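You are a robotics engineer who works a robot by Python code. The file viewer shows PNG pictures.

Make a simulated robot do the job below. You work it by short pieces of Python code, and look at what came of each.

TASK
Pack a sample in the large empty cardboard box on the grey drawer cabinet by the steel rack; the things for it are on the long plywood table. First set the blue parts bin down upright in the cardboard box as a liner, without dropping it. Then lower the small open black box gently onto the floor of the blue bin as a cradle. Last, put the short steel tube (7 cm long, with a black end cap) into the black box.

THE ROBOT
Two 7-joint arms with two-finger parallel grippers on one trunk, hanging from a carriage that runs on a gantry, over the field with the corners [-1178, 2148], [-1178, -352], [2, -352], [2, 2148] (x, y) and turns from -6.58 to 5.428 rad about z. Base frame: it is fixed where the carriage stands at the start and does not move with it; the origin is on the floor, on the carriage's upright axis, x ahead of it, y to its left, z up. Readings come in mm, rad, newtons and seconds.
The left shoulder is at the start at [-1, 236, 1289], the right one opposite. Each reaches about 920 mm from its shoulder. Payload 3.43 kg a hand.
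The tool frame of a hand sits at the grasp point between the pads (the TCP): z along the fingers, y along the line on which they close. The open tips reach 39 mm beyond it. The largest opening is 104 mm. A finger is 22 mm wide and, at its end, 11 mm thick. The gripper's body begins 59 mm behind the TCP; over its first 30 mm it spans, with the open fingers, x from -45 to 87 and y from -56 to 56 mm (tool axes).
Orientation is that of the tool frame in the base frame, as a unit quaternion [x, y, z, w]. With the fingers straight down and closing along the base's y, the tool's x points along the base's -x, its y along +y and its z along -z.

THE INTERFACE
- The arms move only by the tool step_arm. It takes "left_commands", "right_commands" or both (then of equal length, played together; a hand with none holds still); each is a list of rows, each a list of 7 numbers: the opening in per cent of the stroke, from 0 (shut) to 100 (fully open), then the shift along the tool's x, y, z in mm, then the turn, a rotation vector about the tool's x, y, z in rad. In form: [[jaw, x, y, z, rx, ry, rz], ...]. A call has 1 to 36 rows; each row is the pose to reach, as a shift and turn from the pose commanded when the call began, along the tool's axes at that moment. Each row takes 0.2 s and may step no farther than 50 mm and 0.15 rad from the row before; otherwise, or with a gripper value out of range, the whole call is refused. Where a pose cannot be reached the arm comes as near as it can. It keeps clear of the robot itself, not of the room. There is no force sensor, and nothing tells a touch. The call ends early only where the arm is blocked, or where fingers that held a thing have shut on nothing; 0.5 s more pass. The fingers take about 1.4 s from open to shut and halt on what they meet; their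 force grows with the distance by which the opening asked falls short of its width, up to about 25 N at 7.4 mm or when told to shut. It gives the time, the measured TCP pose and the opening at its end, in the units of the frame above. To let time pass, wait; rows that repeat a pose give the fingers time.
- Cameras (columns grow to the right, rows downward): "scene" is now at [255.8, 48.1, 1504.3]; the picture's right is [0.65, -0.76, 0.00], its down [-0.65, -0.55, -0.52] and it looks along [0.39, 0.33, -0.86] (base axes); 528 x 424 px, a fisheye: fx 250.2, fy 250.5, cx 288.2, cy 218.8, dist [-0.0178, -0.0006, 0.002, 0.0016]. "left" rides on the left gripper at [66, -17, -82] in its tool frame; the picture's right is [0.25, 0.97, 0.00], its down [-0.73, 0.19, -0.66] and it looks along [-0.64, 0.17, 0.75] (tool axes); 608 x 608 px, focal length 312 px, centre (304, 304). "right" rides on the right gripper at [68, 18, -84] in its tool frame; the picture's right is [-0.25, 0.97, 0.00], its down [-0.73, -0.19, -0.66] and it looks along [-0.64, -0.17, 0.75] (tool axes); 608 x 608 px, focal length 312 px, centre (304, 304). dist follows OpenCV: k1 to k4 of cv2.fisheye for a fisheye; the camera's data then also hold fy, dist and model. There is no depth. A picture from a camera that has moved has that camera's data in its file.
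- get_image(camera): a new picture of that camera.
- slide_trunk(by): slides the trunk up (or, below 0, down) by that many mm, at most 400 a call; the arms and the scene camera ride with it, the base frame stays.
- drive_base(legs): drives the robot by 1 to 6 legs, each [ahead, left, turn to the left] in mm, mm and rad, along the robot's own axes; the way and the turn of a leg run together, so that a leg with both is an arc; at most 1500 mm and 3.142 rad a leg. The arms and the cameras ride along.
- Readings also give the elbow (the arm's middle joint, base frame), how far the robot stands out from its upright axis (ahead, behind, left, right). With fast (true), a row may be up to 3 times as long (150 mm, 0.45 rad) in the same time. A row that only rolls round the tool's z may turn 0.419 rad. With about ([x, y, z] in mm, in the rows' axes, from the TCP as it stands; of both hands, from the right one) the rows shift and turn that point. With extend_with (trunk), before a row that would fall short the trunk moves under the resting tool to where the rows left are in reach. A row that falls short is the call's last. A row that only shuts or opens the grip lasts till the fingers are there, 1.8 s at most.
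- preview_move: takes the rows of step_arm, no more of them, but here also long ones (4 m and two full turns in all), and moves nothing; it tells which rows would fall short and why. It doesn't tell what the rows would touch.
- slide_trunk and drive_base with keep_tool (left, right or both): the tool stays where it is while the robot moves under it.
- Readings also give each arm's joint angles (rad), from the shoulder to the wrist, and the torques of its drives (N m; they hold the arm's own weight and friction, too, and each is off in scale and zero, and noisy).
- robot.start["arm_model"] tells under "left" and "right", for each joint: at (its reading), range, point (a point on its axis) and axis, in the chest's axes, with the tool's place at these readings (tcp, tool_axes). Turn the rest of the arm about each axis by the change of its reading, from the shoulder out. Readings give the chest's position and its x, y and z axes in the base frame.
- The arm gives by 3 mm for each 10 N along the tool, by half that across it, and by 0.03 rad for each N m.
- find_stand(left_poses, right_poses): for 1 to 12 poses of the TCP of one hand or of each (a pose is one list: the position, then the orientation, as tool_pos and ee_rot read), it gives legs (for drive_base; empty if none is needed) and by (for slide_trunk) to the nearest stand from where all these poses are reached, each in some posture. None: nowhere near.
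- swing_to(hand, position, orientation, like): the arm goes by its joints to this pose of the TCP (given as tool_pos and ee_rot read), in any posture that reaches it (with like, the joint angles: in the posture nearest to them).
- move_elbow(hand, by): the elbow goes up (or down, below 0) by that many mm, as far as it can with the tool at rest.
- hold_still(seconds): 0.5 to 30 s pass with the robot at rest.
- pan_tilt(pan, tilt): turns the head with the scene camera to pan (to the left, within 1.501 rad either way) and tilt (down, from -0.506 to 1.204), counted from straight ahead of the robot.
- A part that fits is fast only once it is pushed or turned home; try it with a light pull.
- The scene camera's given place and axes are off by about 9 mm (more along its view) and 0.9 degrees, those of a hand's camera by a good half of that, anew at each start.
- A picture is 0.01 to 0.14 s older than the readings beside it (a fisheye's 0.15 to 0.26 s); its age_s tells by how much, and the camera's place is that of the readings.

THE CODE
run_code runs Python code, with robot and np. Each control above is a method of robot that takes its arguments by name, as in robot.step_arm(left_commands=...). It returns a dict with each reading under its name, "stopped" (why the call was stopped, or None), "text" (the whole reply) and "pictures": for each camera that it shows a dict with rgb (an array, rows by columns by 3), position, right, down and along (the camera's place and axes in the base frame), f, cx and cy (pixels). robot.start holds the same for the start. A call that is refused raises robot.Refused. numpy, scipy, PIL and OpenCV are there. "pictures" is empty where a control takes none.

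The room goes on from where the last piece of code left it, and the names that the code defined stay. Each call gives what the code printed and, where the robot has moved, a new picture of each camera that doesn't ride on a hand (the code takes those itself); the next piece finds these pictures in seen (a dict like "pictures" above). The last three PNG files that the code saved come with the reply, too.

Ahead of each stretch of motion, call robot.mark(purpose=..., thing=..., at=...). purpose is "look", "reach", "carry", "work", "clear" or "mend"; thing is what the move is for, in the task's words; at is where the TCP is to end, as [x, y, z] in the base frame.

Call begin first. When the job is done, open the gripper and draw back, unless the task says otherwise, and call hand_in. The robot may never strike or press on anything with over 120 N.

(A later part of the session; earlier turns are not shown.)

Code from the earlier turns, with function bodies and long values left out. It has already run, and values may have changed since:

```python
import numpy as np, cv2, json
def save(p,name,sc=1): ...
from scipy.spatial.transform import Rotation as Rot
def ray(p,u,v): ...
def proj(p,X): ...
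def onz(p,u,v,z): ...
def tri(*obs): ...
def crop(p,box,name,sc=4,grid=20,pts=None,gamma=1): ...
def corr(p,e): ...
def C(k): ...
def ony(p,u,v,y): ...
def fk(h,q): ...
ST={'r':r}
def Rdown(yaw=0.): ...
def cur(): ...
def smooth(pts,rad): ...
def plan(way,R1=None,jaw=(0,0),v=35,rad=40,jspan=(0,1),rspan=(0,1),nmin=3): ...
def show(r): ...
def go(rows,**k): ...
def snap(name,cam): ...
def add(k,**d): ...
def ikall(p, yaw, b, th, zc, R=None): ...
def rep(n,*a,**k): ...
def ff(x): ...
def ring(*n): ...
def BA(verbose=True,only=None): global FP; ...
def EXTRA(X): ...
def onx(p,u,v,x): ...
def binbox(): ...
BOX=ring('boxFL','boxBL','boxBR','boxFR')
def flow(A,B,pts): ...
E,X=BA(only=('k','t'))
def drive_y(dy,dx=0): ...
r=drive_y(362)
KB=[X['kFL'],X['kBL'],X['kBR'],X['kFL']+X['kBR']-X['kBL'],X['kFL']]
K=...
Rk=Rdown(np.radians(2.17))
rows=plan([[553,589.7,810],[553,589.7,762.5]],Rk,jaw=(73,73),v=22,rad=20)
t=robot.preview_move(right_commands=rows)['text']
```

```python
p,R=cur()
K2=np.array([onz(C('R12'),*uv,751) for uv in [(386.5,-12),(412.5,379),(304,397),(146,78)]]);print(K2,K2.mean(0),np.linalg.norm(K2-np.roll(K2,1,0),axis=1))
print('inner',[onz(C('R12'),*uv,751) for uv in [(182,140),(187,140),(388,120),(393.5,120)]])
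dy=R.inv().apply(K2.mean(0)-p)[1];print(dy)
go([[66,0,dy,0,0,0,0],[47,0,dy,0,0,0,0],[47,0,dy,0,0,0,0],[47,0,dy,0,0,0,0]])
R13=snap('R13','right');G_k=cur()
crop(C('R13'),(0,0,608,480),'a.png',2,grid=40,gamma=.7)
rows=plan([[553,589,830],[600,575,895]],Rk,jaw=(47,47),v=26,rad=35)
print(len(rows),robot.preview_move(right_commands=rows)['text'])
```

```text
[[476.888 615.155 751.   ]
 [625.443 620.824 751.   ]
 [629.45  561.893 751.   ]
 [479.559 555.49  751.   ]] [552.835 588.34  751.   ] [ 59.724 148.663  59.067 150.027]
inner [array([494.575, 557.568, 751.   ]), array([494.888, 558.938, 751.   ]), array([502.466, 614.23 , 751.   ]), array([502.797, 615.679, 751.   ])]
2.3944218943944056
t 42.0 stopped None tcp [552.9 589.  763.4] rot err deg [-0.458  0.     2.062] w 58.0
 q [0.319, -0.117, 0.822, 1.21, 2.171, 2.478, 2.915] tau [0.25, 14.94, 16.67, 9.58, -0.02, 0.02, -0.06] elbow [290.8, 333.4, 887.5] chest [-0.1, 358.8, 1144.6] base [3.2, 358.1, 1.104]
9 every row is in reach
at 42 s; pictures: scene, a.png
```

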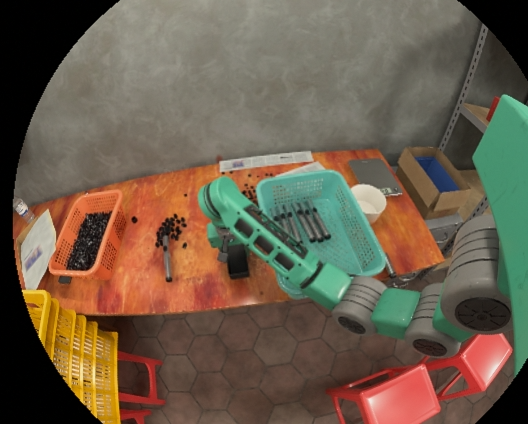

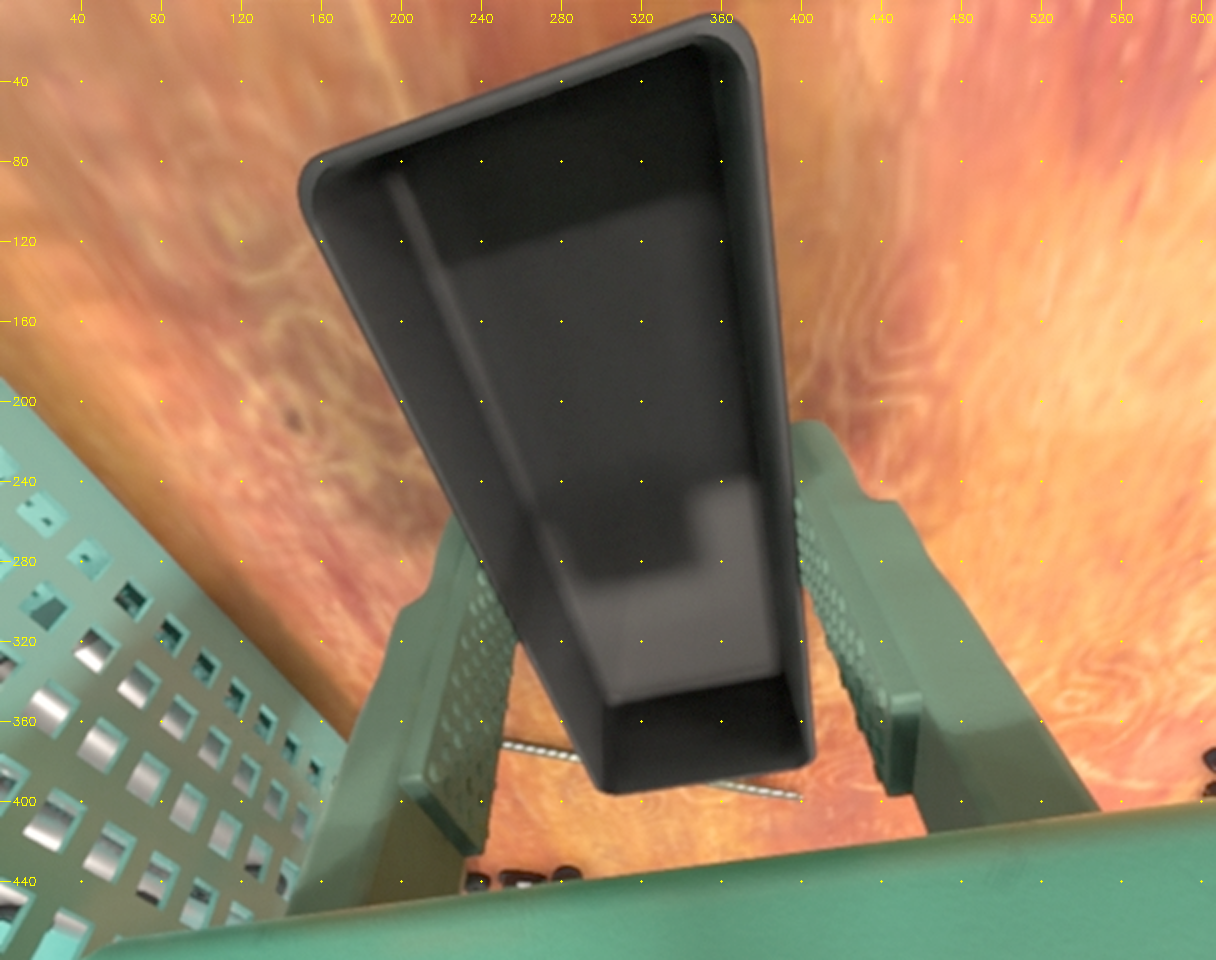

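```python
rep('tube',[437,149,748],0,0,1.103,1145)
rep('tube up',[437,149,850],0,0,1.103,1145)
rows=plan([[553,589,897],[785,82,897]],Rdown(),jaw=(47,47),v=34,rad=35,rspan=(.2,1))
t=robot.preview_move(right_commands=rows)['text'];print(len(rows),t)
if t.startswith('every'):
    robot.mark(purpose='carry',thing='small open black box',at=[785,-278,671])
    r=go(rows)
    if r['stopped'] is None and r['right_width']>50:
        drive_y(-278-cur()[0][1])
    R14=snap('R14','right');S14=snap('S14','scene')
    crop(C('R14'),(0,0,608,480),'a.png',2,grid=40,gamma=.7,pts=[[X['boxFL']*.8+X['boxBL']*.2,X['boxBL'],X['boxBR'],X['boxFR']*.8+X['boxBR']*.2]])
    crop(C('S14'),(280,80,450,260),'b.png',6,pts=[BOX])
```

```text
tube ([437, 149, 748], 0, 0, 1.103, 1145) (8, array([ 0.26, -1.  , -0.38,  1.34,  1.84,  2.21,  2.69]), array([0.26, 0.05, 1.42, 2.39, 2.36, 2.86, 3.21]))
tube up ([437, 149, 850], 0, 0, 1.103, 1145) (1, array([ 0.26, -1.  ,  1.57,  1.43,  2.02,  2.66,  2.87]), array([ 0.26, -1.  ,  1.57,  1.43,  2.02,  2.66,  2.87]))
23 every row is in reach
t 47.1 stopped None tcp [783.2  80.6 891.2] rot err deg [ 0.344 -0.229  0.229] w 58.0
 q [1.389, 0.417, 1.047, 0.436, 2.21, 2.438, 1.911] tau [-0.9, 22.56, 18.43, 8.75, -0.04, 0.1, 0.0] elbow [430.4, 185.1, 1019.5] chest [-0.0, 357.4, 1148.9] base [3.2, 358.1, 1.104]
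t 49.7 stopped None tcp [ 780.3 -276.6  892.2] rot err deg [ 0.344 -0.229 -0.229] w 58.0
 q [1.389, 0.417, 1.047, 0.436, 2.21, 2.438, 1.911] tau [0.07, 23.66, 18.56, 8.78, 0.08, 0.2, -0.07] elbow [425.8, -165.8, 1019.4] chest [-0.7, 8.0, 1148.5] base [0.8, 4.5, 1.088]
at 50 s; pictures: scene, a.png, b.png
```

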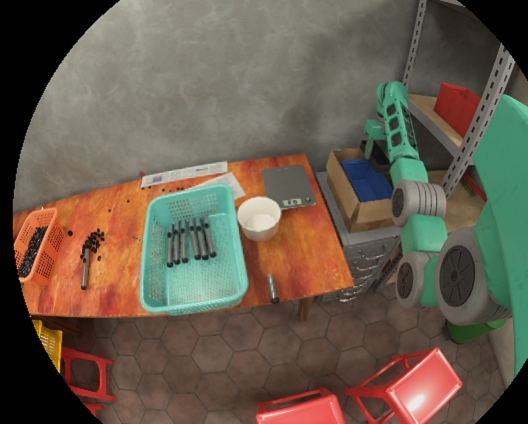

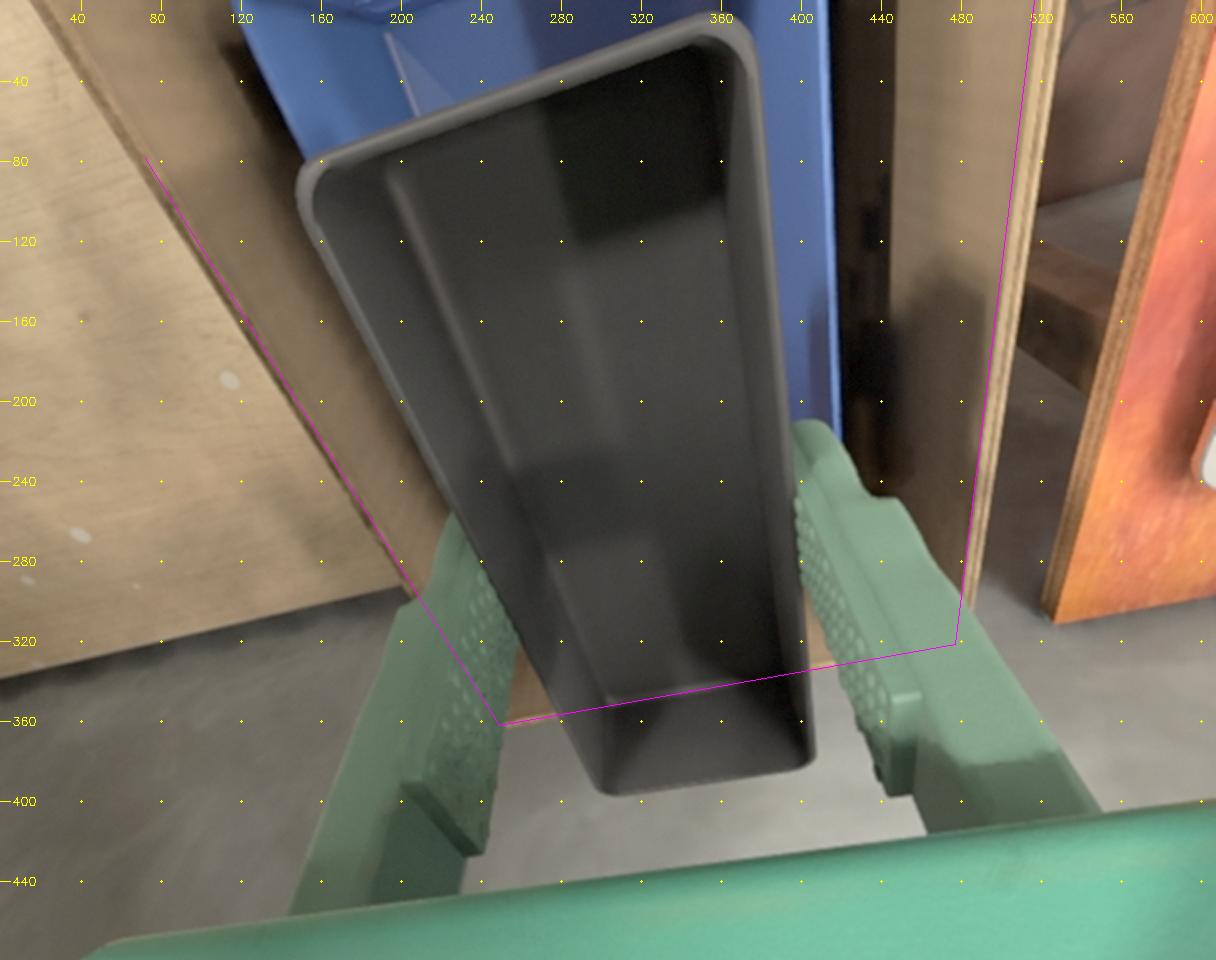

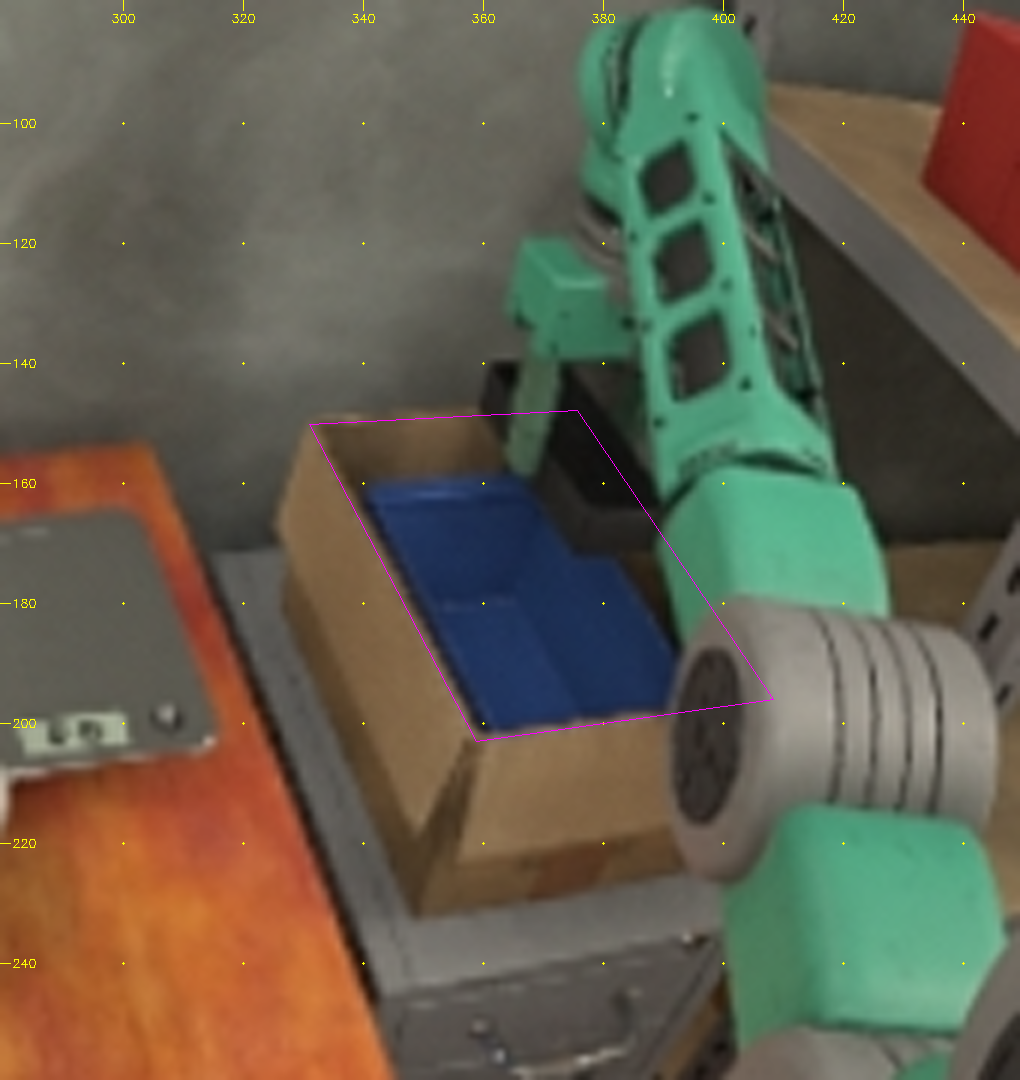

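```python
for uv in [(116,2),(151,78),(413,2),(420,215)]: print(onz(C('R14'),*uv,749))
print('floor FR',onz(C('R14'),193,17,628))
print('bin back',onz(C('S14'),340,159.5,749),onz(C('S10'),339,171.5,749),onz(C('S10'),369.5,169,749))
rows=plan([[790,-279,830],[790,-279,668]],Rdown(),jaw=(47,47),v=22,rad=25)
print(len(rows),robot.preview_move(right_commands=rows)['text'])
```

```text
[ 672.57  -354.494  749.   ]
[ 705.926 -355.584  749.   ]
[ 713.994 -203.935  749.   ]
[ 838.431 -203.729  749.   ]
floor FR [ 677.975 -347.273  628.   ]
bin back [ 911.614 -210.658  749.   ] [ 906.391 -209.873  749.   ] [ 907.161 -357.214  749.   ]
14 every row is in reach
at 50 s; pictures: scene
```

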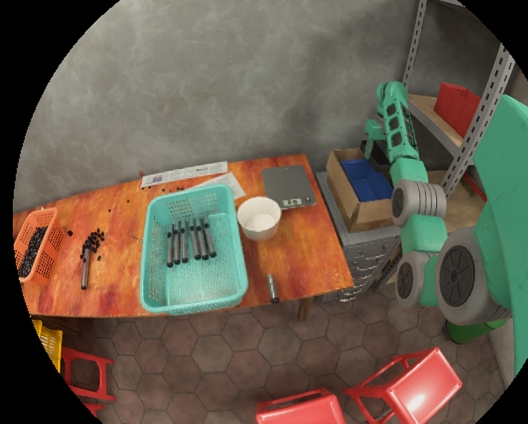

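```python
go(plan([[785,-279.5,830],[785,-279.5,677]],Rdown(),jaw=(47,47),v=20,rad=25))
R15=snap('R15','right')
print(flow(R14,R15,[(304,392),(402,378),(155,85),(365,28)]))
crop(C('R15'),(0,0,608,480),'a.png',2,grid=40,gamma=.7)
```

```text
t 53.3 stopped None tcp [ 783.8 -279.2  676.3] rot err deg [-0.229  0.115 -0.344] w 58.0
 q [1.389, 0.475, 0.515, 0.531, 2.557, 1.841, 2.264] tau [-0.37, 22.79, 18.05, 9.12, -0.06, -0.06, 0.0] elbow [426.7, -171.9, 946.5] chest [-0.8, 8.1, 1148.5] base [0.8, 4.1, 1.09]
[(3, 0, 0.97), (-1, -1, 0.86), (-12, -12, 0.1), (-2, 0, 0.9)]
at 53 s; pictures: scene, a.png
```

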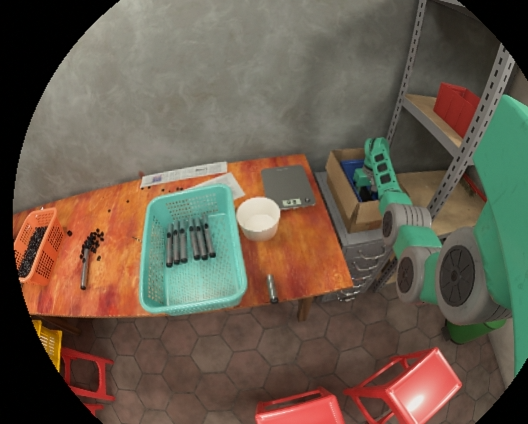

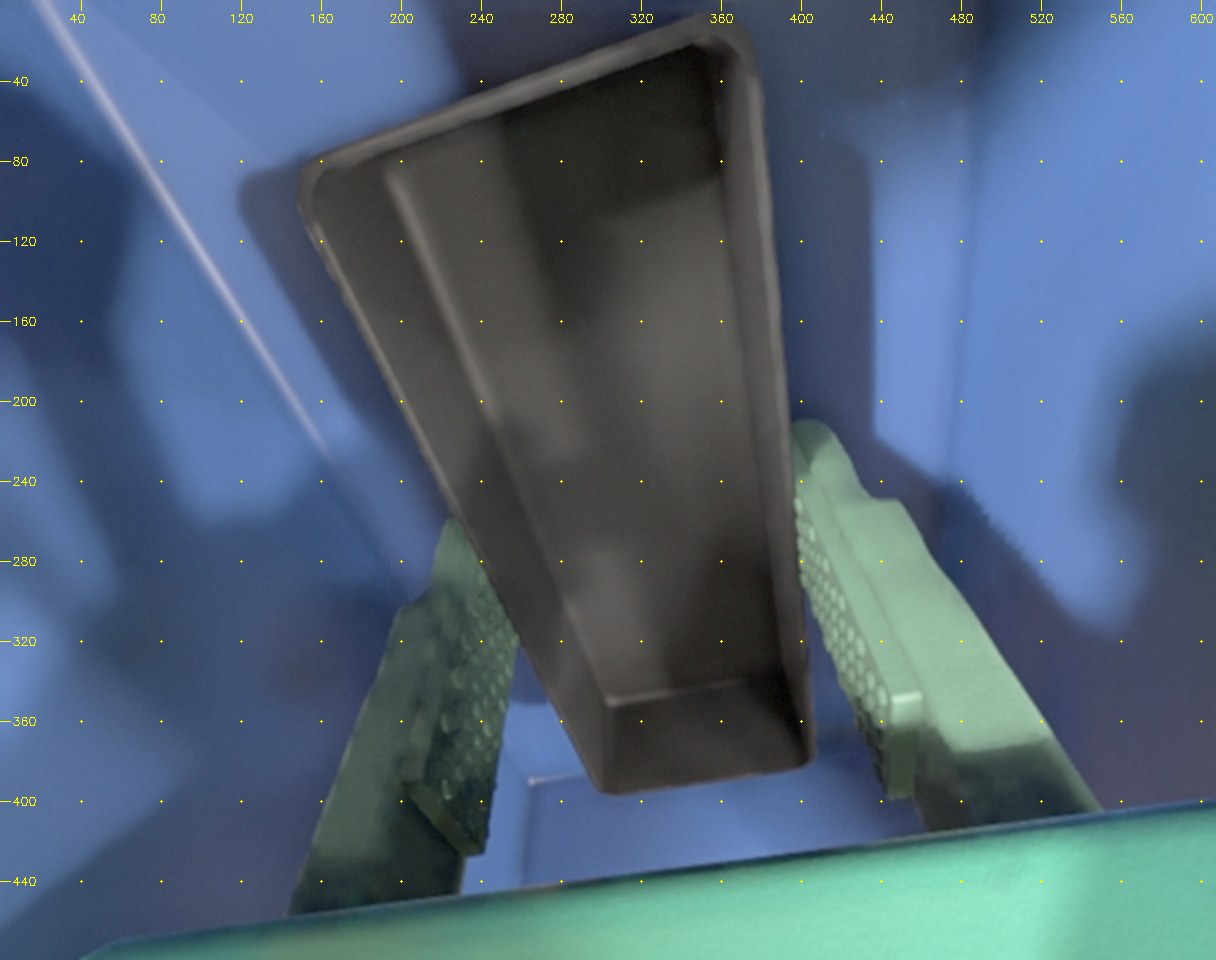

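```python
for z in (624,628,632): print(z,[onz(C('R15'),*uv,z)[:2].round(1) for uv in [(24,0),(160,220),(264,390),(487,80),(476,225)]])
def fkz(r=None):
    r=r or ST['r'];return np.array(r['chest position'])+np.array(r['chest axes']).T@fk('right',r['right_joint angles'])[0]
print(fkz())
p,R=cur()
go(plan([p-[0,0,7.5]],None,jaw=(47,47),v=3))
print(fkz())
R16=snap('R16','right')
print(flow(R15,R16,[(304,392),(402,378),(155,85),(365,28),(264,390)]))
crop(C('R16'),(0,0,608,480),'a.png',2,grid=40,gamma=.7)
```

```text
624 [array([ 682.2, -350.4]), array([ 759.9, -350.8]), array([ 906.8, -352.5]), array([ 743.2, -206.8]), array([ 802.5, -205.7])]
628 [array([ 683., -348.]), array([ 758.5, -348.4]), array([ 901.2, -350. ]), array([ 742.3, -208.5]), array([ 799.9, -207.5])]
632 [array([ 683.9, -345.5]), array([ 757.2, -345.9]), array([ 895.6, -347.5]), array([ 741.4, -210.2]), array([ 797.3, -209.3])]
[ 785.335 -279.611  676.653]
t 54.6 stopped None tcp [ 787.8 -277.9  671.1] rot err deg [-0.344  0.115 -0.229] w 58.0
 q [1.386, 0.489, 0.497, 0.522, 2.564, 1.822, 2.276] tau [-0.41, 21.9, 16.31, 8.35, 0.3, -0.01, -0.02] elbow [429.8, -167.6, 946.0] chest [-0.6, 7.9, 1148.6] base [0.8, 4.1, 1.088]
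[ 787.228 -279.01   672.642]
[(0, 0, 0.98), (0, 0, 0.99), (0, 0, 0.99), (0, 0, 0.99), (-2, 4, 0.93)]
at 55 s; pictures: scene, a.png
```

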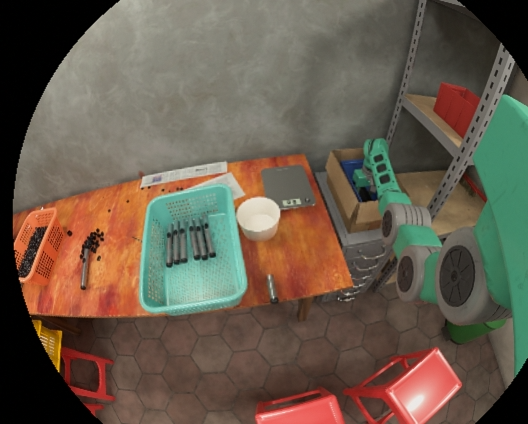

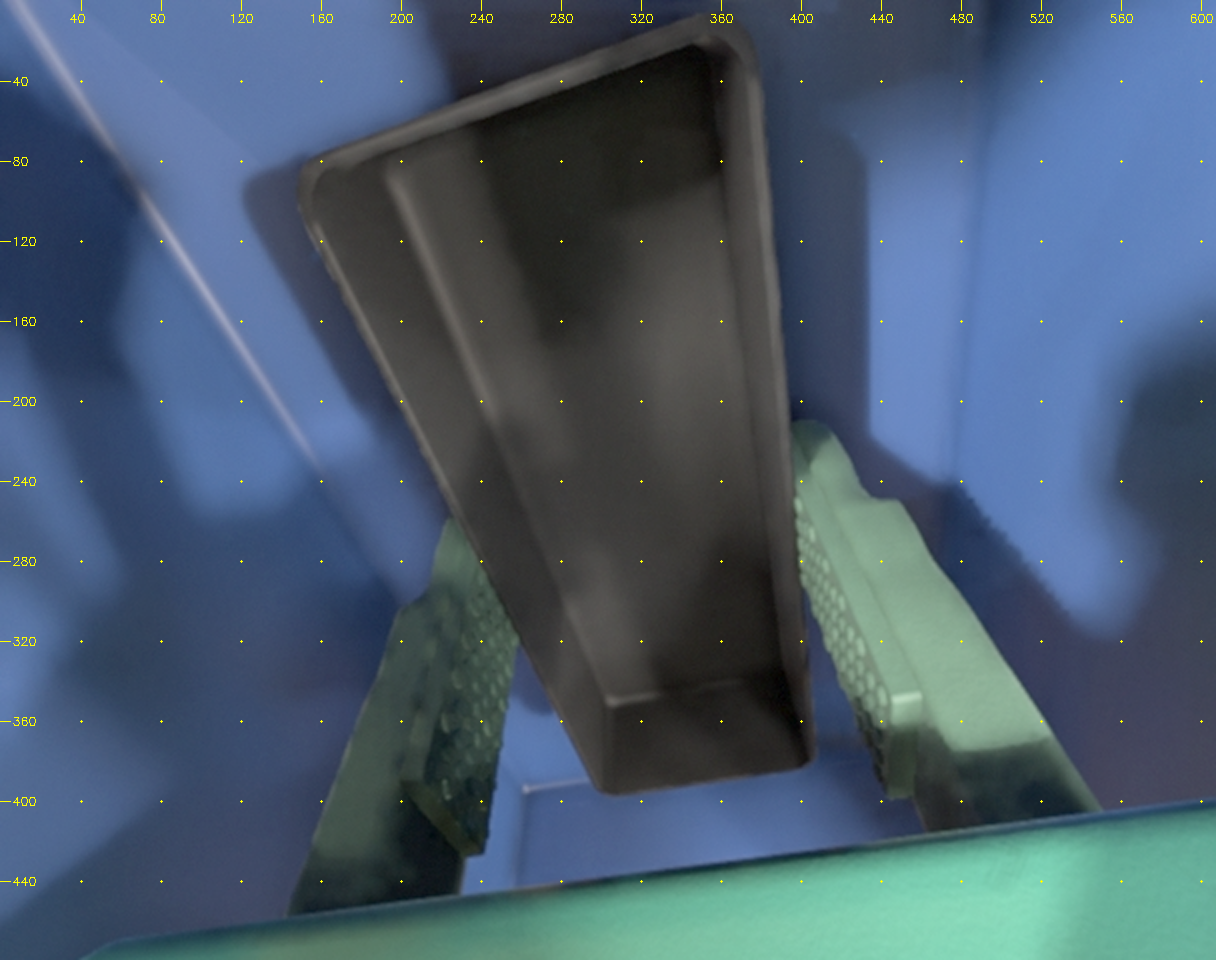

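```python
robot.mark(purpose='clear',thing='small open black box',at=[786,-279,850])
go([[68,0,0,-1,0,0,0],[68,0,0,-1.5,0,0,0],[68,0,0,-1.5,0,0,0]])
R17=snap('R17','right');S17=snap('S17','scene')
crop(C('R17'),(0,0,608,480),'a.png',2,grid=40,gamma=.7)
crop(C('S17'),(210,230,310,330),'b.png',9,grid=10)
crop(C('R10'),(0,0,608,480),'c.png',2,grid=40)
```

```text
t 55.5 stopped None tcp [ 786.2 -278.4  670.3] rot err deg [-0.344  0.229 -0.229] w 70.8
 q [1.388, 0.487, 0.499, 0.513, 2.569, 1.812, 2.281] tau [0.16, 22.33, 17.75, 8.49, -0.1, 0.09, 0.01] elbow [428.2, -169.0, 949.2] chest [-0.1, 9.7, 1150.5] base [0.8, 4.1, 1.09]
at 55 s; pictures: scene, a.png, b.png, c.png
```

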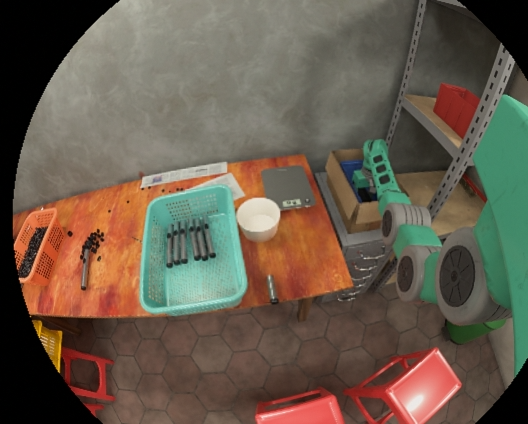

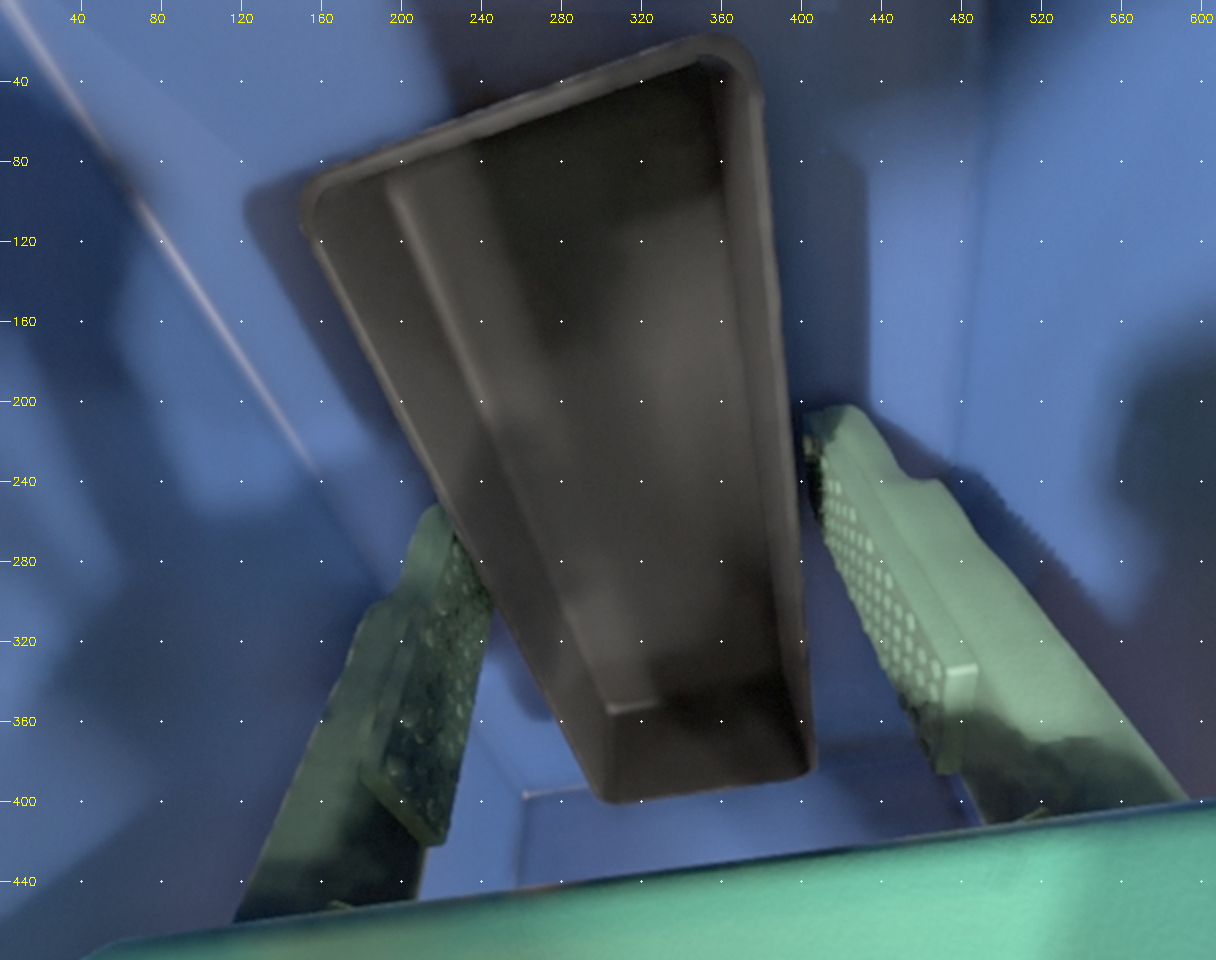

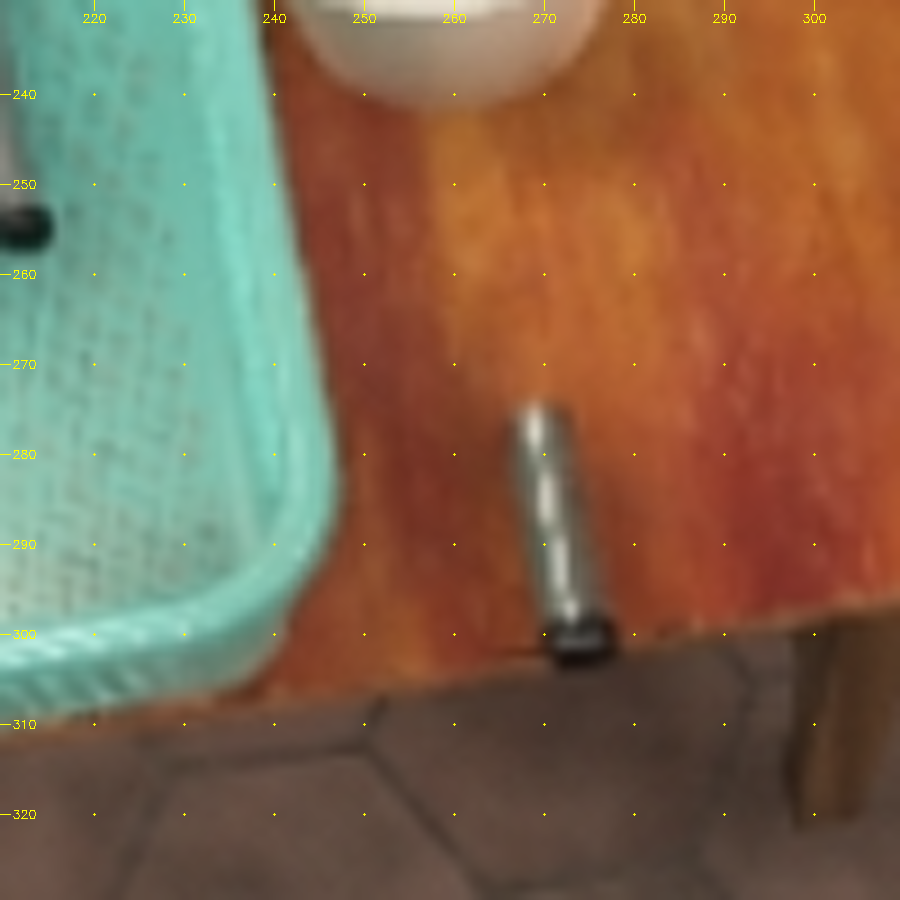

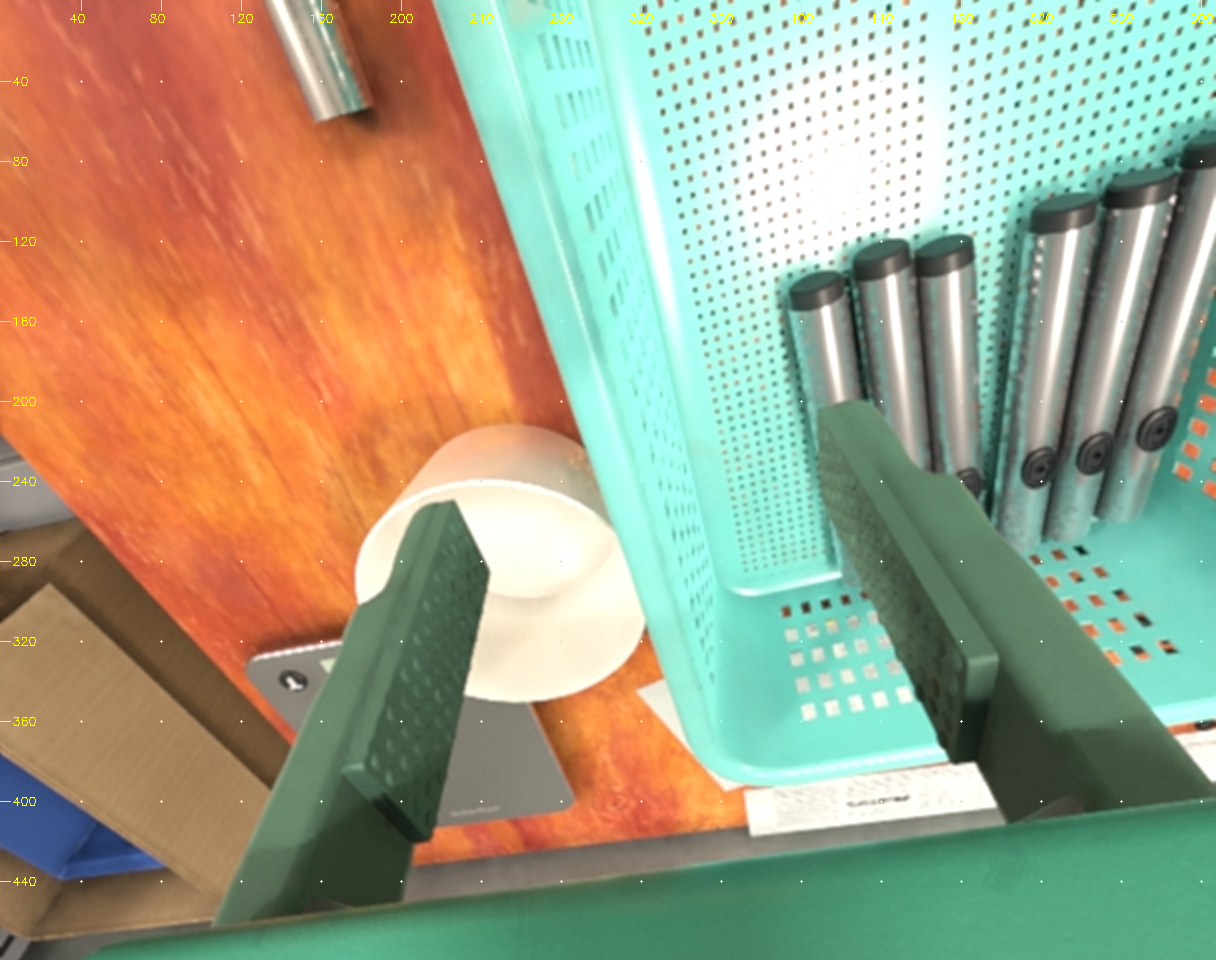

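```python
G_k2=cur()
K3=np.array([onz(C('R17'),*uv,661) for uv in [(379,7),(409,386.5),(298,404),(141,92)]]);print(K3,K3.mean(0),np.linalg.norm(K3-np.roll(K3,1,0),axis=1),np.degrees(np.arctan2(*((K3[1]+K3[2]-K3[0]-K3[3])[[1,0]]))))
crop(C('R10'),(110,0,210,80),'a.png',9,grid=10)
print('tube',[onz(C('R10'),*uv,729).round(1) for uv in [(157,62),(184.5,53),(133,2),(164,2)]])
print('tube',[onz(C('S17'),*uv,729).round(1) for uv in [(269.7,275.5),(274.3,302.5)]])
print('rim',[onz(C('R10'),*uv,822).round(1) for uv in [(217,2),(258,125)]],onz(C('S17'),247.3,282,822))
print('tube from R0',[onz(C('R0'),*uv,729).round(1) for uv in [(460,54),(478.5,51)]])
for tilt in (0,7):
  Rt=Rot.from_euler('x',tilt,degrees=True)*Rdown()
  rep('tube',[437,149,748],0,9,1.096,1150,R=Rt)
  rep('tube up',[437,149,820],0,9,1.096,1150,R=Rt)
```

```text
[[ 714.098 -249.285  661.   ]
 [ 864.135 -250.327  661.   ]
 [ 865.258 -311.512  661.   ]
 [ 713.826 -309.328  661.   ]] [ 789.329 -280.113  661.   ] [ 60.044 150.04   61.196 151.448] -0.6130263913149475
tube [array([471.5, 133.6, 729. ]), array([471.2, 155. , 729. ]), array([440.2, 134.5, 729. ]), array([444.6, 154.1, 729. ])]
tube [array([473.9, 146.5, 729. ]), array([391.4, 147.7, 729. ])]
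rim [array([460.4, 204.3, 822. ]), array([509.4, 206.8, 822. ])] [421.855 205.493 822.   ]
tube from R0 [array([470.7, 138.6, 729. ]), array([473.4, 159.1, 729. ])]
tube ([437, 149, 748], 0, 9, 1.096, 1150) (8, array([ 0.27, -1.  , -0.42,  1.38,  1.89,  2.2 ,  2.72]), array([0.27, 0.05, 1.39, 2.42, 2.36, 2.81, 3.19]))
tube up ([437, 149, 820], 0, 9, 1.096, 1150) (2, array([ 0.27, -1.  ,  1.27,  1.46,  2.02,  2.51,  2.84]), array([ 0.27, -0.85,  1.47,  1.58,  2.15,  2.67,  2.98]))
tube ([437, 149, 748], 0, 9, 1.096, 1150) (7, array([ 0.32, -1.  , -0.24,  1.53,  2.21,  2.11,  2.93]), array([ 0.32, -0.1 ,  1.26,  2.38,  2.51,  2.55,  3.21]))
tube up ([437, 149, 820], 0, 9, 1.096, 1150) (4, array([ 0.32, -1.  ,  0.73,  1.61,  1.95,  2.39,  2.68]), array([ 0.32, -0.55,  1.35,  1.97,  2.33,  2.85,  3.04]))
at 55 s; pictures: a.png
```

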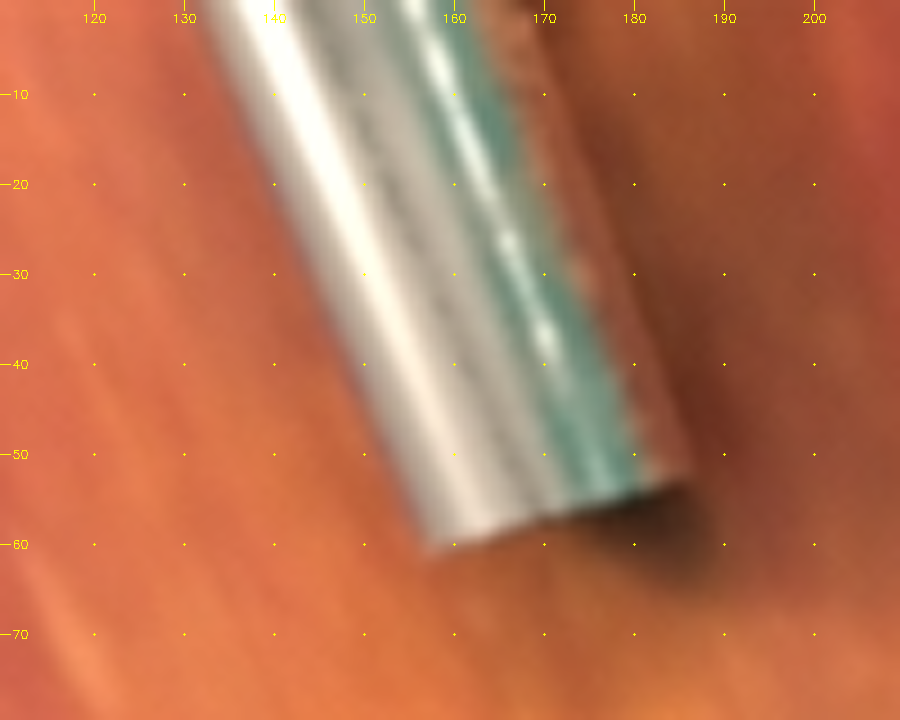

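```python
print('body corner',onz(C('S0'),387.5,262,1109+59)-[475.8,-43.9,1109],tri((C('S0'),400.5,248.5),(C('S1'),173,294))[0]-[475.8,-43.9,1109])
def tubepose(c,tilt,yaw,pitch=0,d=18):
    R=Rot.from_euler('z',yaw,degrees=True)*Rot.from_euler('x',tilt,degrees=True)*Rot.from_euler('y',pitch,degrees=True)*Rdown()
    return np.array(c)-R.apply([0,0,d]),R
for tilt,yaw in [(6,-1),(6,3),(5,2)]:
    g,Rt=tubepose([435,146,729.5],tilt,yaw)
    up=-Rt.apply([0,0,1])
    rows=plan([[786,-279,865],[620,-60,850],g+up*75,g],Rt,jaw=(68,36),v=40,rad=[50,80,30],jspan=(.25,.8),rspan=(.25,.9))
    print(tilt,yaw,g,len(rows),robot.preview_move(right_commands=rows)['text'])
```

```text
body corner [-23.654  52.677  59.   ] [-22.625  52.756 108.173]
6 -1 [434.967 144.119 747.401] 23 every row is in reach
6 3 [435.098 144.121 747.401] 23 every row is in reach
5 2 [435.055 144.432 747.432] 23 every row is in reach
at 55 s; pictures: scene
```

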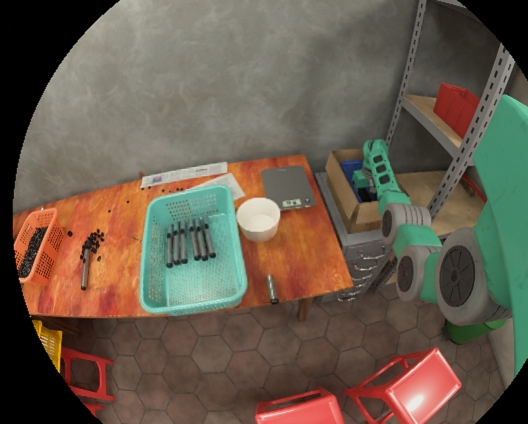

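```python
g,Rt=tubepose([434,146,729.5],5,-1,d=19.5);up=-Rt.apply([0,0,1])
rows=plan([[786,-279,868],[620,-60,852],g+up*80,g+up*40],Rt,jaw=(68,32),v=36,rad=[50,80,20],jspan=(.27,.8),rspan=(.27,.9))
t=robot.preview_move(right_commands=rows)['text'];print(len(rows),t)
if t.startswith('every'):
    robot.mark(purpose='reach',thing='short steel tube',at=[float(v) for v in g])
    go(rows);print(fkz())
    R18=snap('R18','right');S18=snap('S18','scene')
    crop(C('R18'),(0,0,608,480),'a.png',2,grid=40,pts=[[[394,146.7,729.5],[472,145.3,729.5]]])
    crop(C('S18'),(200,120,440,340),'b.png',4)
```

```text
25 every row is in reach
t 60.9 stopped None tcp [432.3 139.7 791.2] rot err deg [ 5.387 -0.229 -1.146] w 33.8
 q [0.312, -0.557, 0.642, 1.991, 2.075, 2.684, 2.834] tau [0.0, 6.23, 12.11, 8.45, 0.11, 0.18, -0.09] elbow [186.9, -124.9, 851.1] chest [0.0, 9.7, 1150.6] base [0.8, 4.1, 1.088]
[433.38  140.198 791.284]
at 61 s; pictures: scene, a.png, b.png
```

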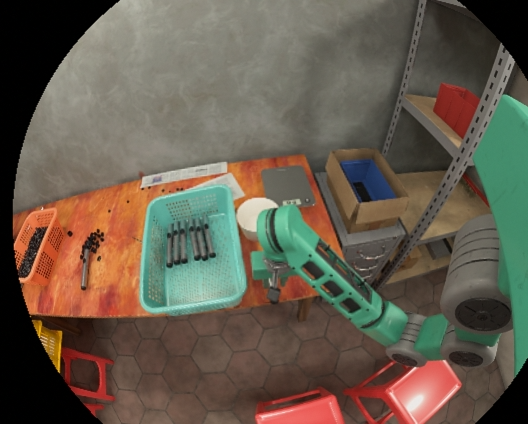

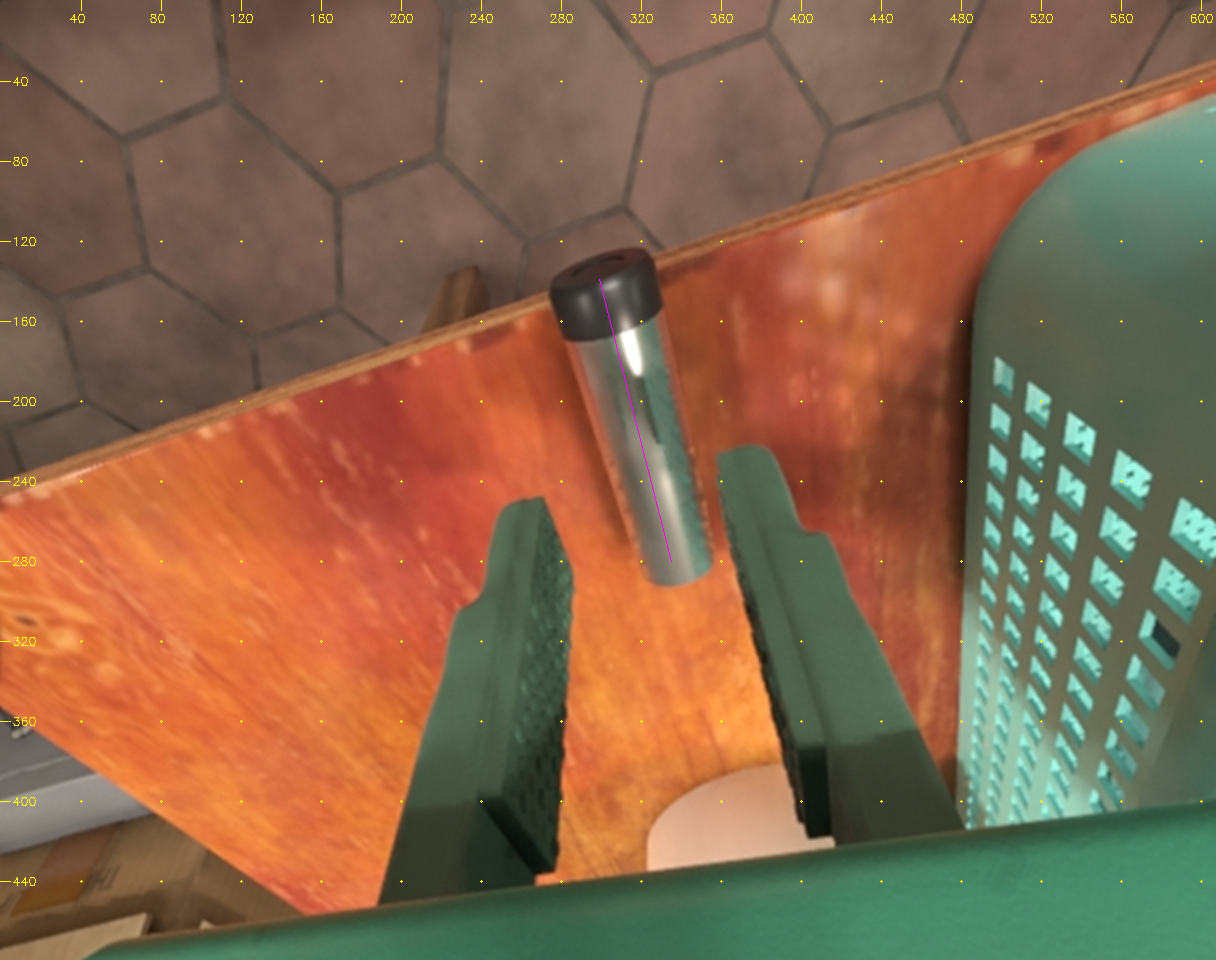

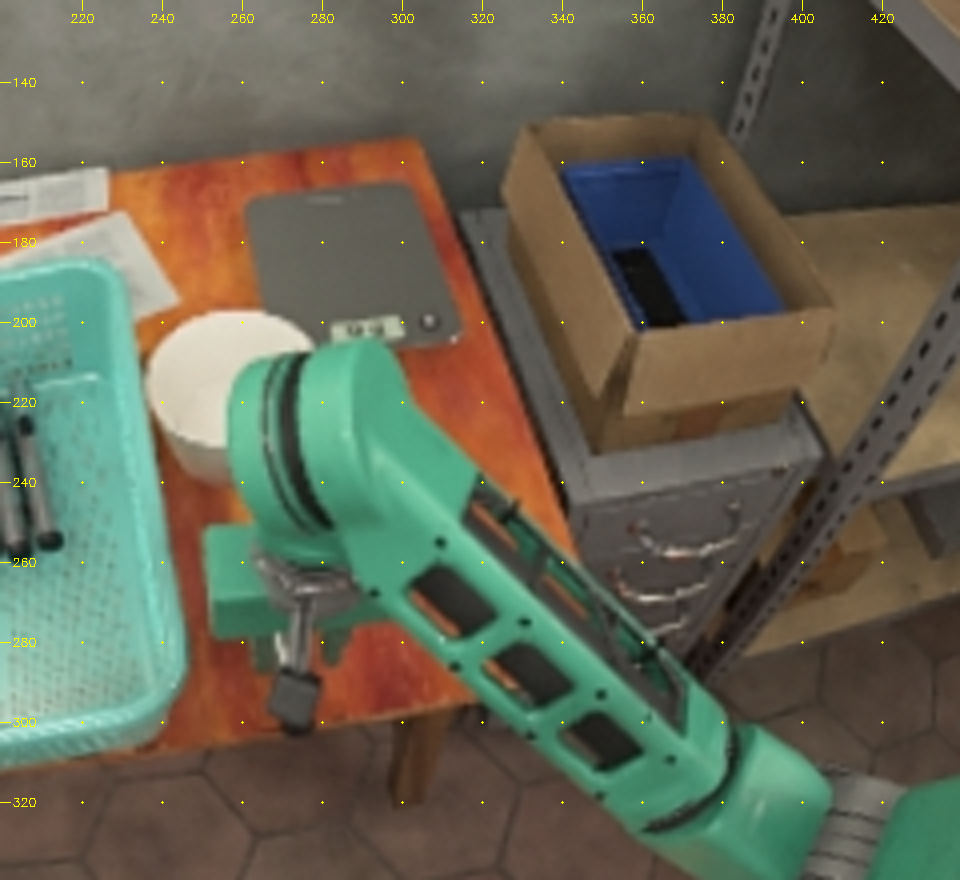

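```python
T=np.array([onz(C('R18'),*uv,729.5) for uv in [(283,172),(331,159),(320,283),(356,275),(300,139),(338,279)]]);print(T)
print('end centre',onx(C('R18'),338,279,471.5),'end top',onx(C('R18'),338,291.5,471.5))
cy=T[:4,1].mean()
g,Rt=tubepose([433,cy,729.5],5,-.7,d=20)
rows=plan([g],Rt,jaw=(32,32),v=14)
t=robot.preview_move(right_commands=rows)['text'];print(g,len(rows),t)
if t.startswith('every') and abs(onx(C('R18'),338,279,471.5)[2]-729.5)<3:
    go(rows);print(fkz())
    R19=snap('R19','right');S19=snap('S19','scene')
    crop(C('R19'),(160,100,500,440),'a.png',3)
    crop(C('S19'),(210,220,330,330),'b.png',8)
```

```text
[[404.808 135.919 729.5  ]
 [406.075 158.141 729.5  ]
 [471.239 136.433 729.5  ]
 [472.946 157.894 729.5  ]
 [394.156 147.176 729.5  ]
 [472.095 147.201 729.5  ]]
end centre [471.5   147.188 730.277] end top [471.5   145.182 741.282]
[432.979 145.354 749.424] 7 every row is in reach
t 62.6 stopped None tcp [431.5 146.2 749.9] rot err deg [ 4.815 -0.115 -0.688] w 33.8
 q [0.297, -0.487, 0.476, 1.998, 2.225, 2.492, 2.99] tau [-0.14, 6.41, 11.77, 8.48, -0.07, 0.04, -0.11] elbow [178.5, -128.2, 843.2] chest [-0.1, 9.5, 1150.6] base [0.8, 4.1, 1.088]
[433.693 146.141 749.768]
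at 63 s; pictures: scene, a.png, b.png
```

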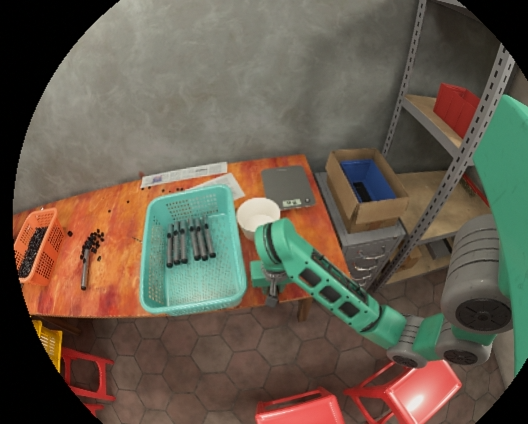

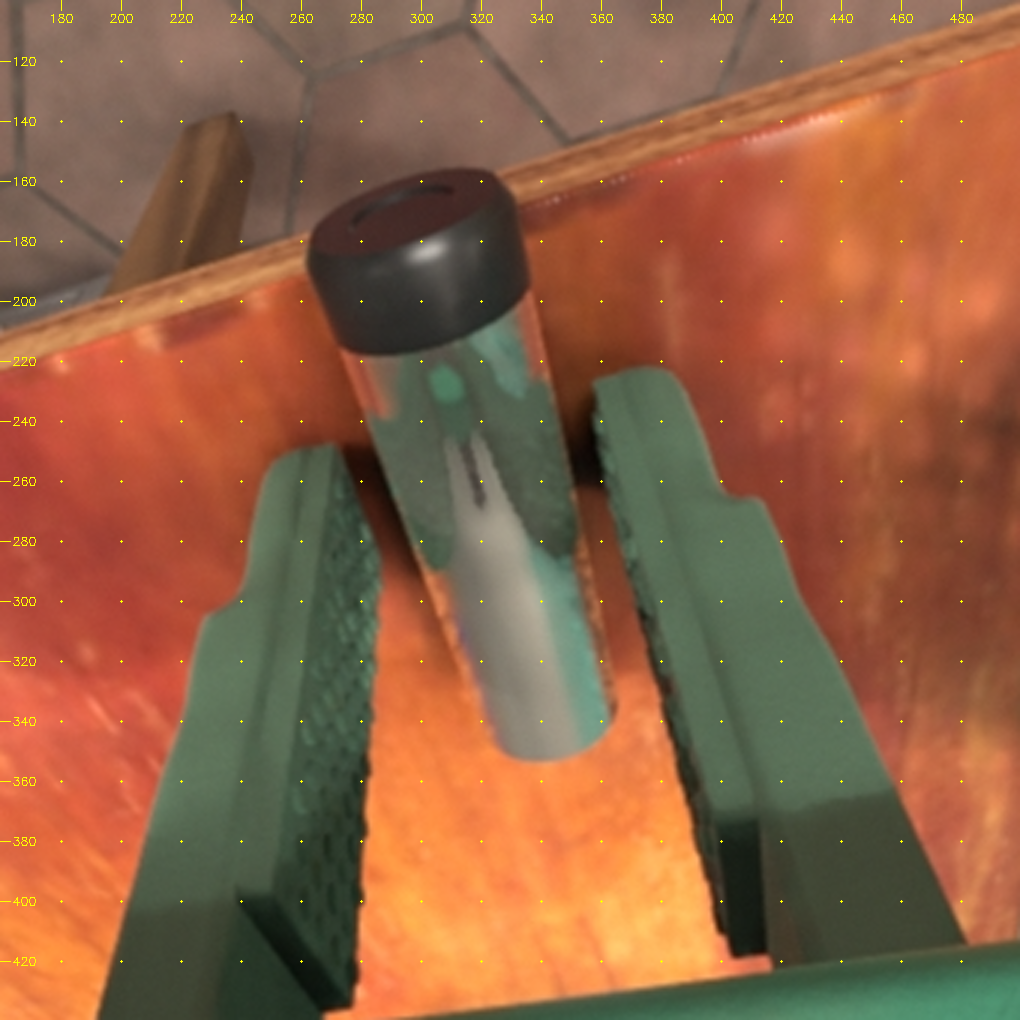

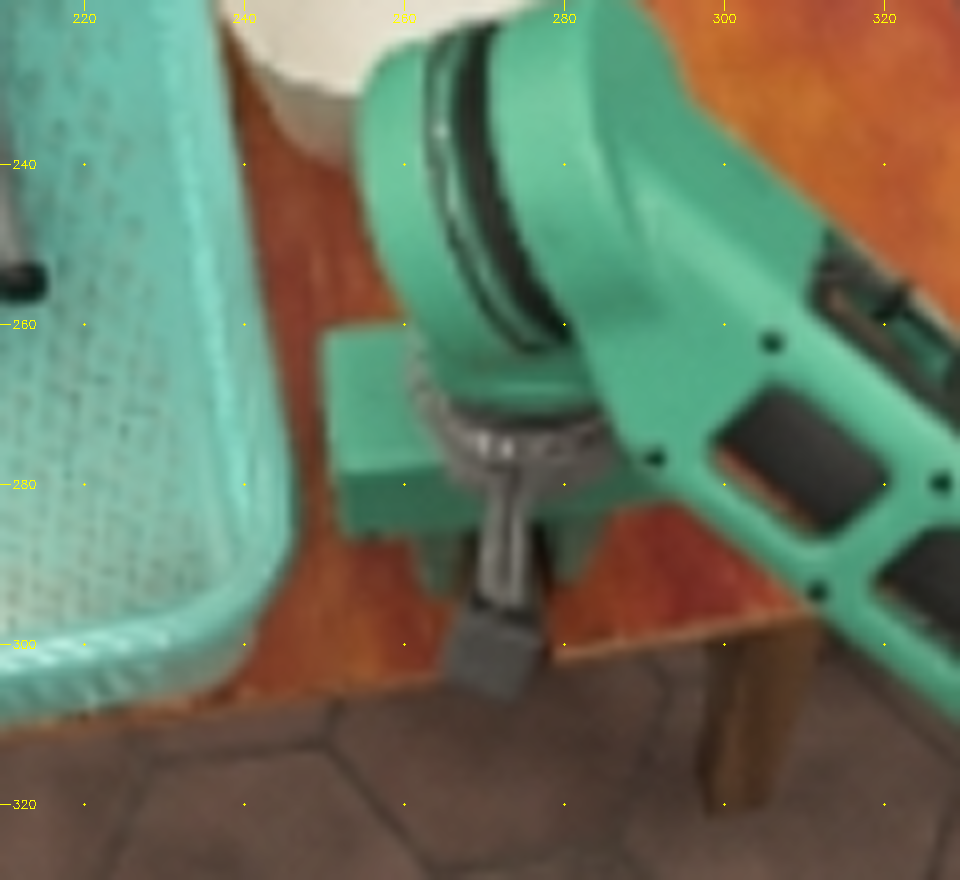

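```python
p,R=cur();e=onx(C('R19'),344,340,471.5);print(e,R.inv().apply(e-p))
go([[12,0,0,.5,0,0,0],[12,0,0,1,0,0,0],[12,0,0,1.5,0,0,0],[12,0,0,1.5,0,0,0]]);print(fkz())
R20=snap('R20','right');G_t=cur()
crop(C('R20'),(160,100,500,440),'a.png',3)
kc=K3.mean(0);Rp=Rdown(np.radians(-.5))
rows=plan([g+up*85,[620,-60,855],[kc[0],kc[1],855],[kc[0],kc[1],785]],Rp,jaw=(12,12),v=32,rad=[35,80,40],rspan=(.15,.7))
print(len(rows),robot.preview_move(right_commands=rows)['text'])
```

```text
[471.5  146.33 735.17] [-39.973  -0.63   14.789]
t 64.1 stopped None tcp [431.6 146.2 749.6] rot err deg [ 4.815 -0.115 -0.688] w 22.7
 q [0.297, -0.489, 0.475, 1.998, 2.227, 2.489, 2.993] tau [-0.24, 5.95, 10.87, 7.49, -0.04, 0.16, -0.16] elbow [181.7, -129.7, 843.9] chest [0.1, 9.7, 1150.6] base [0.8, 4.1, 1.088]
[433.445 145.81  748.776]
25 every row is in reach
at 64 s; pictures: scene, a.png
```

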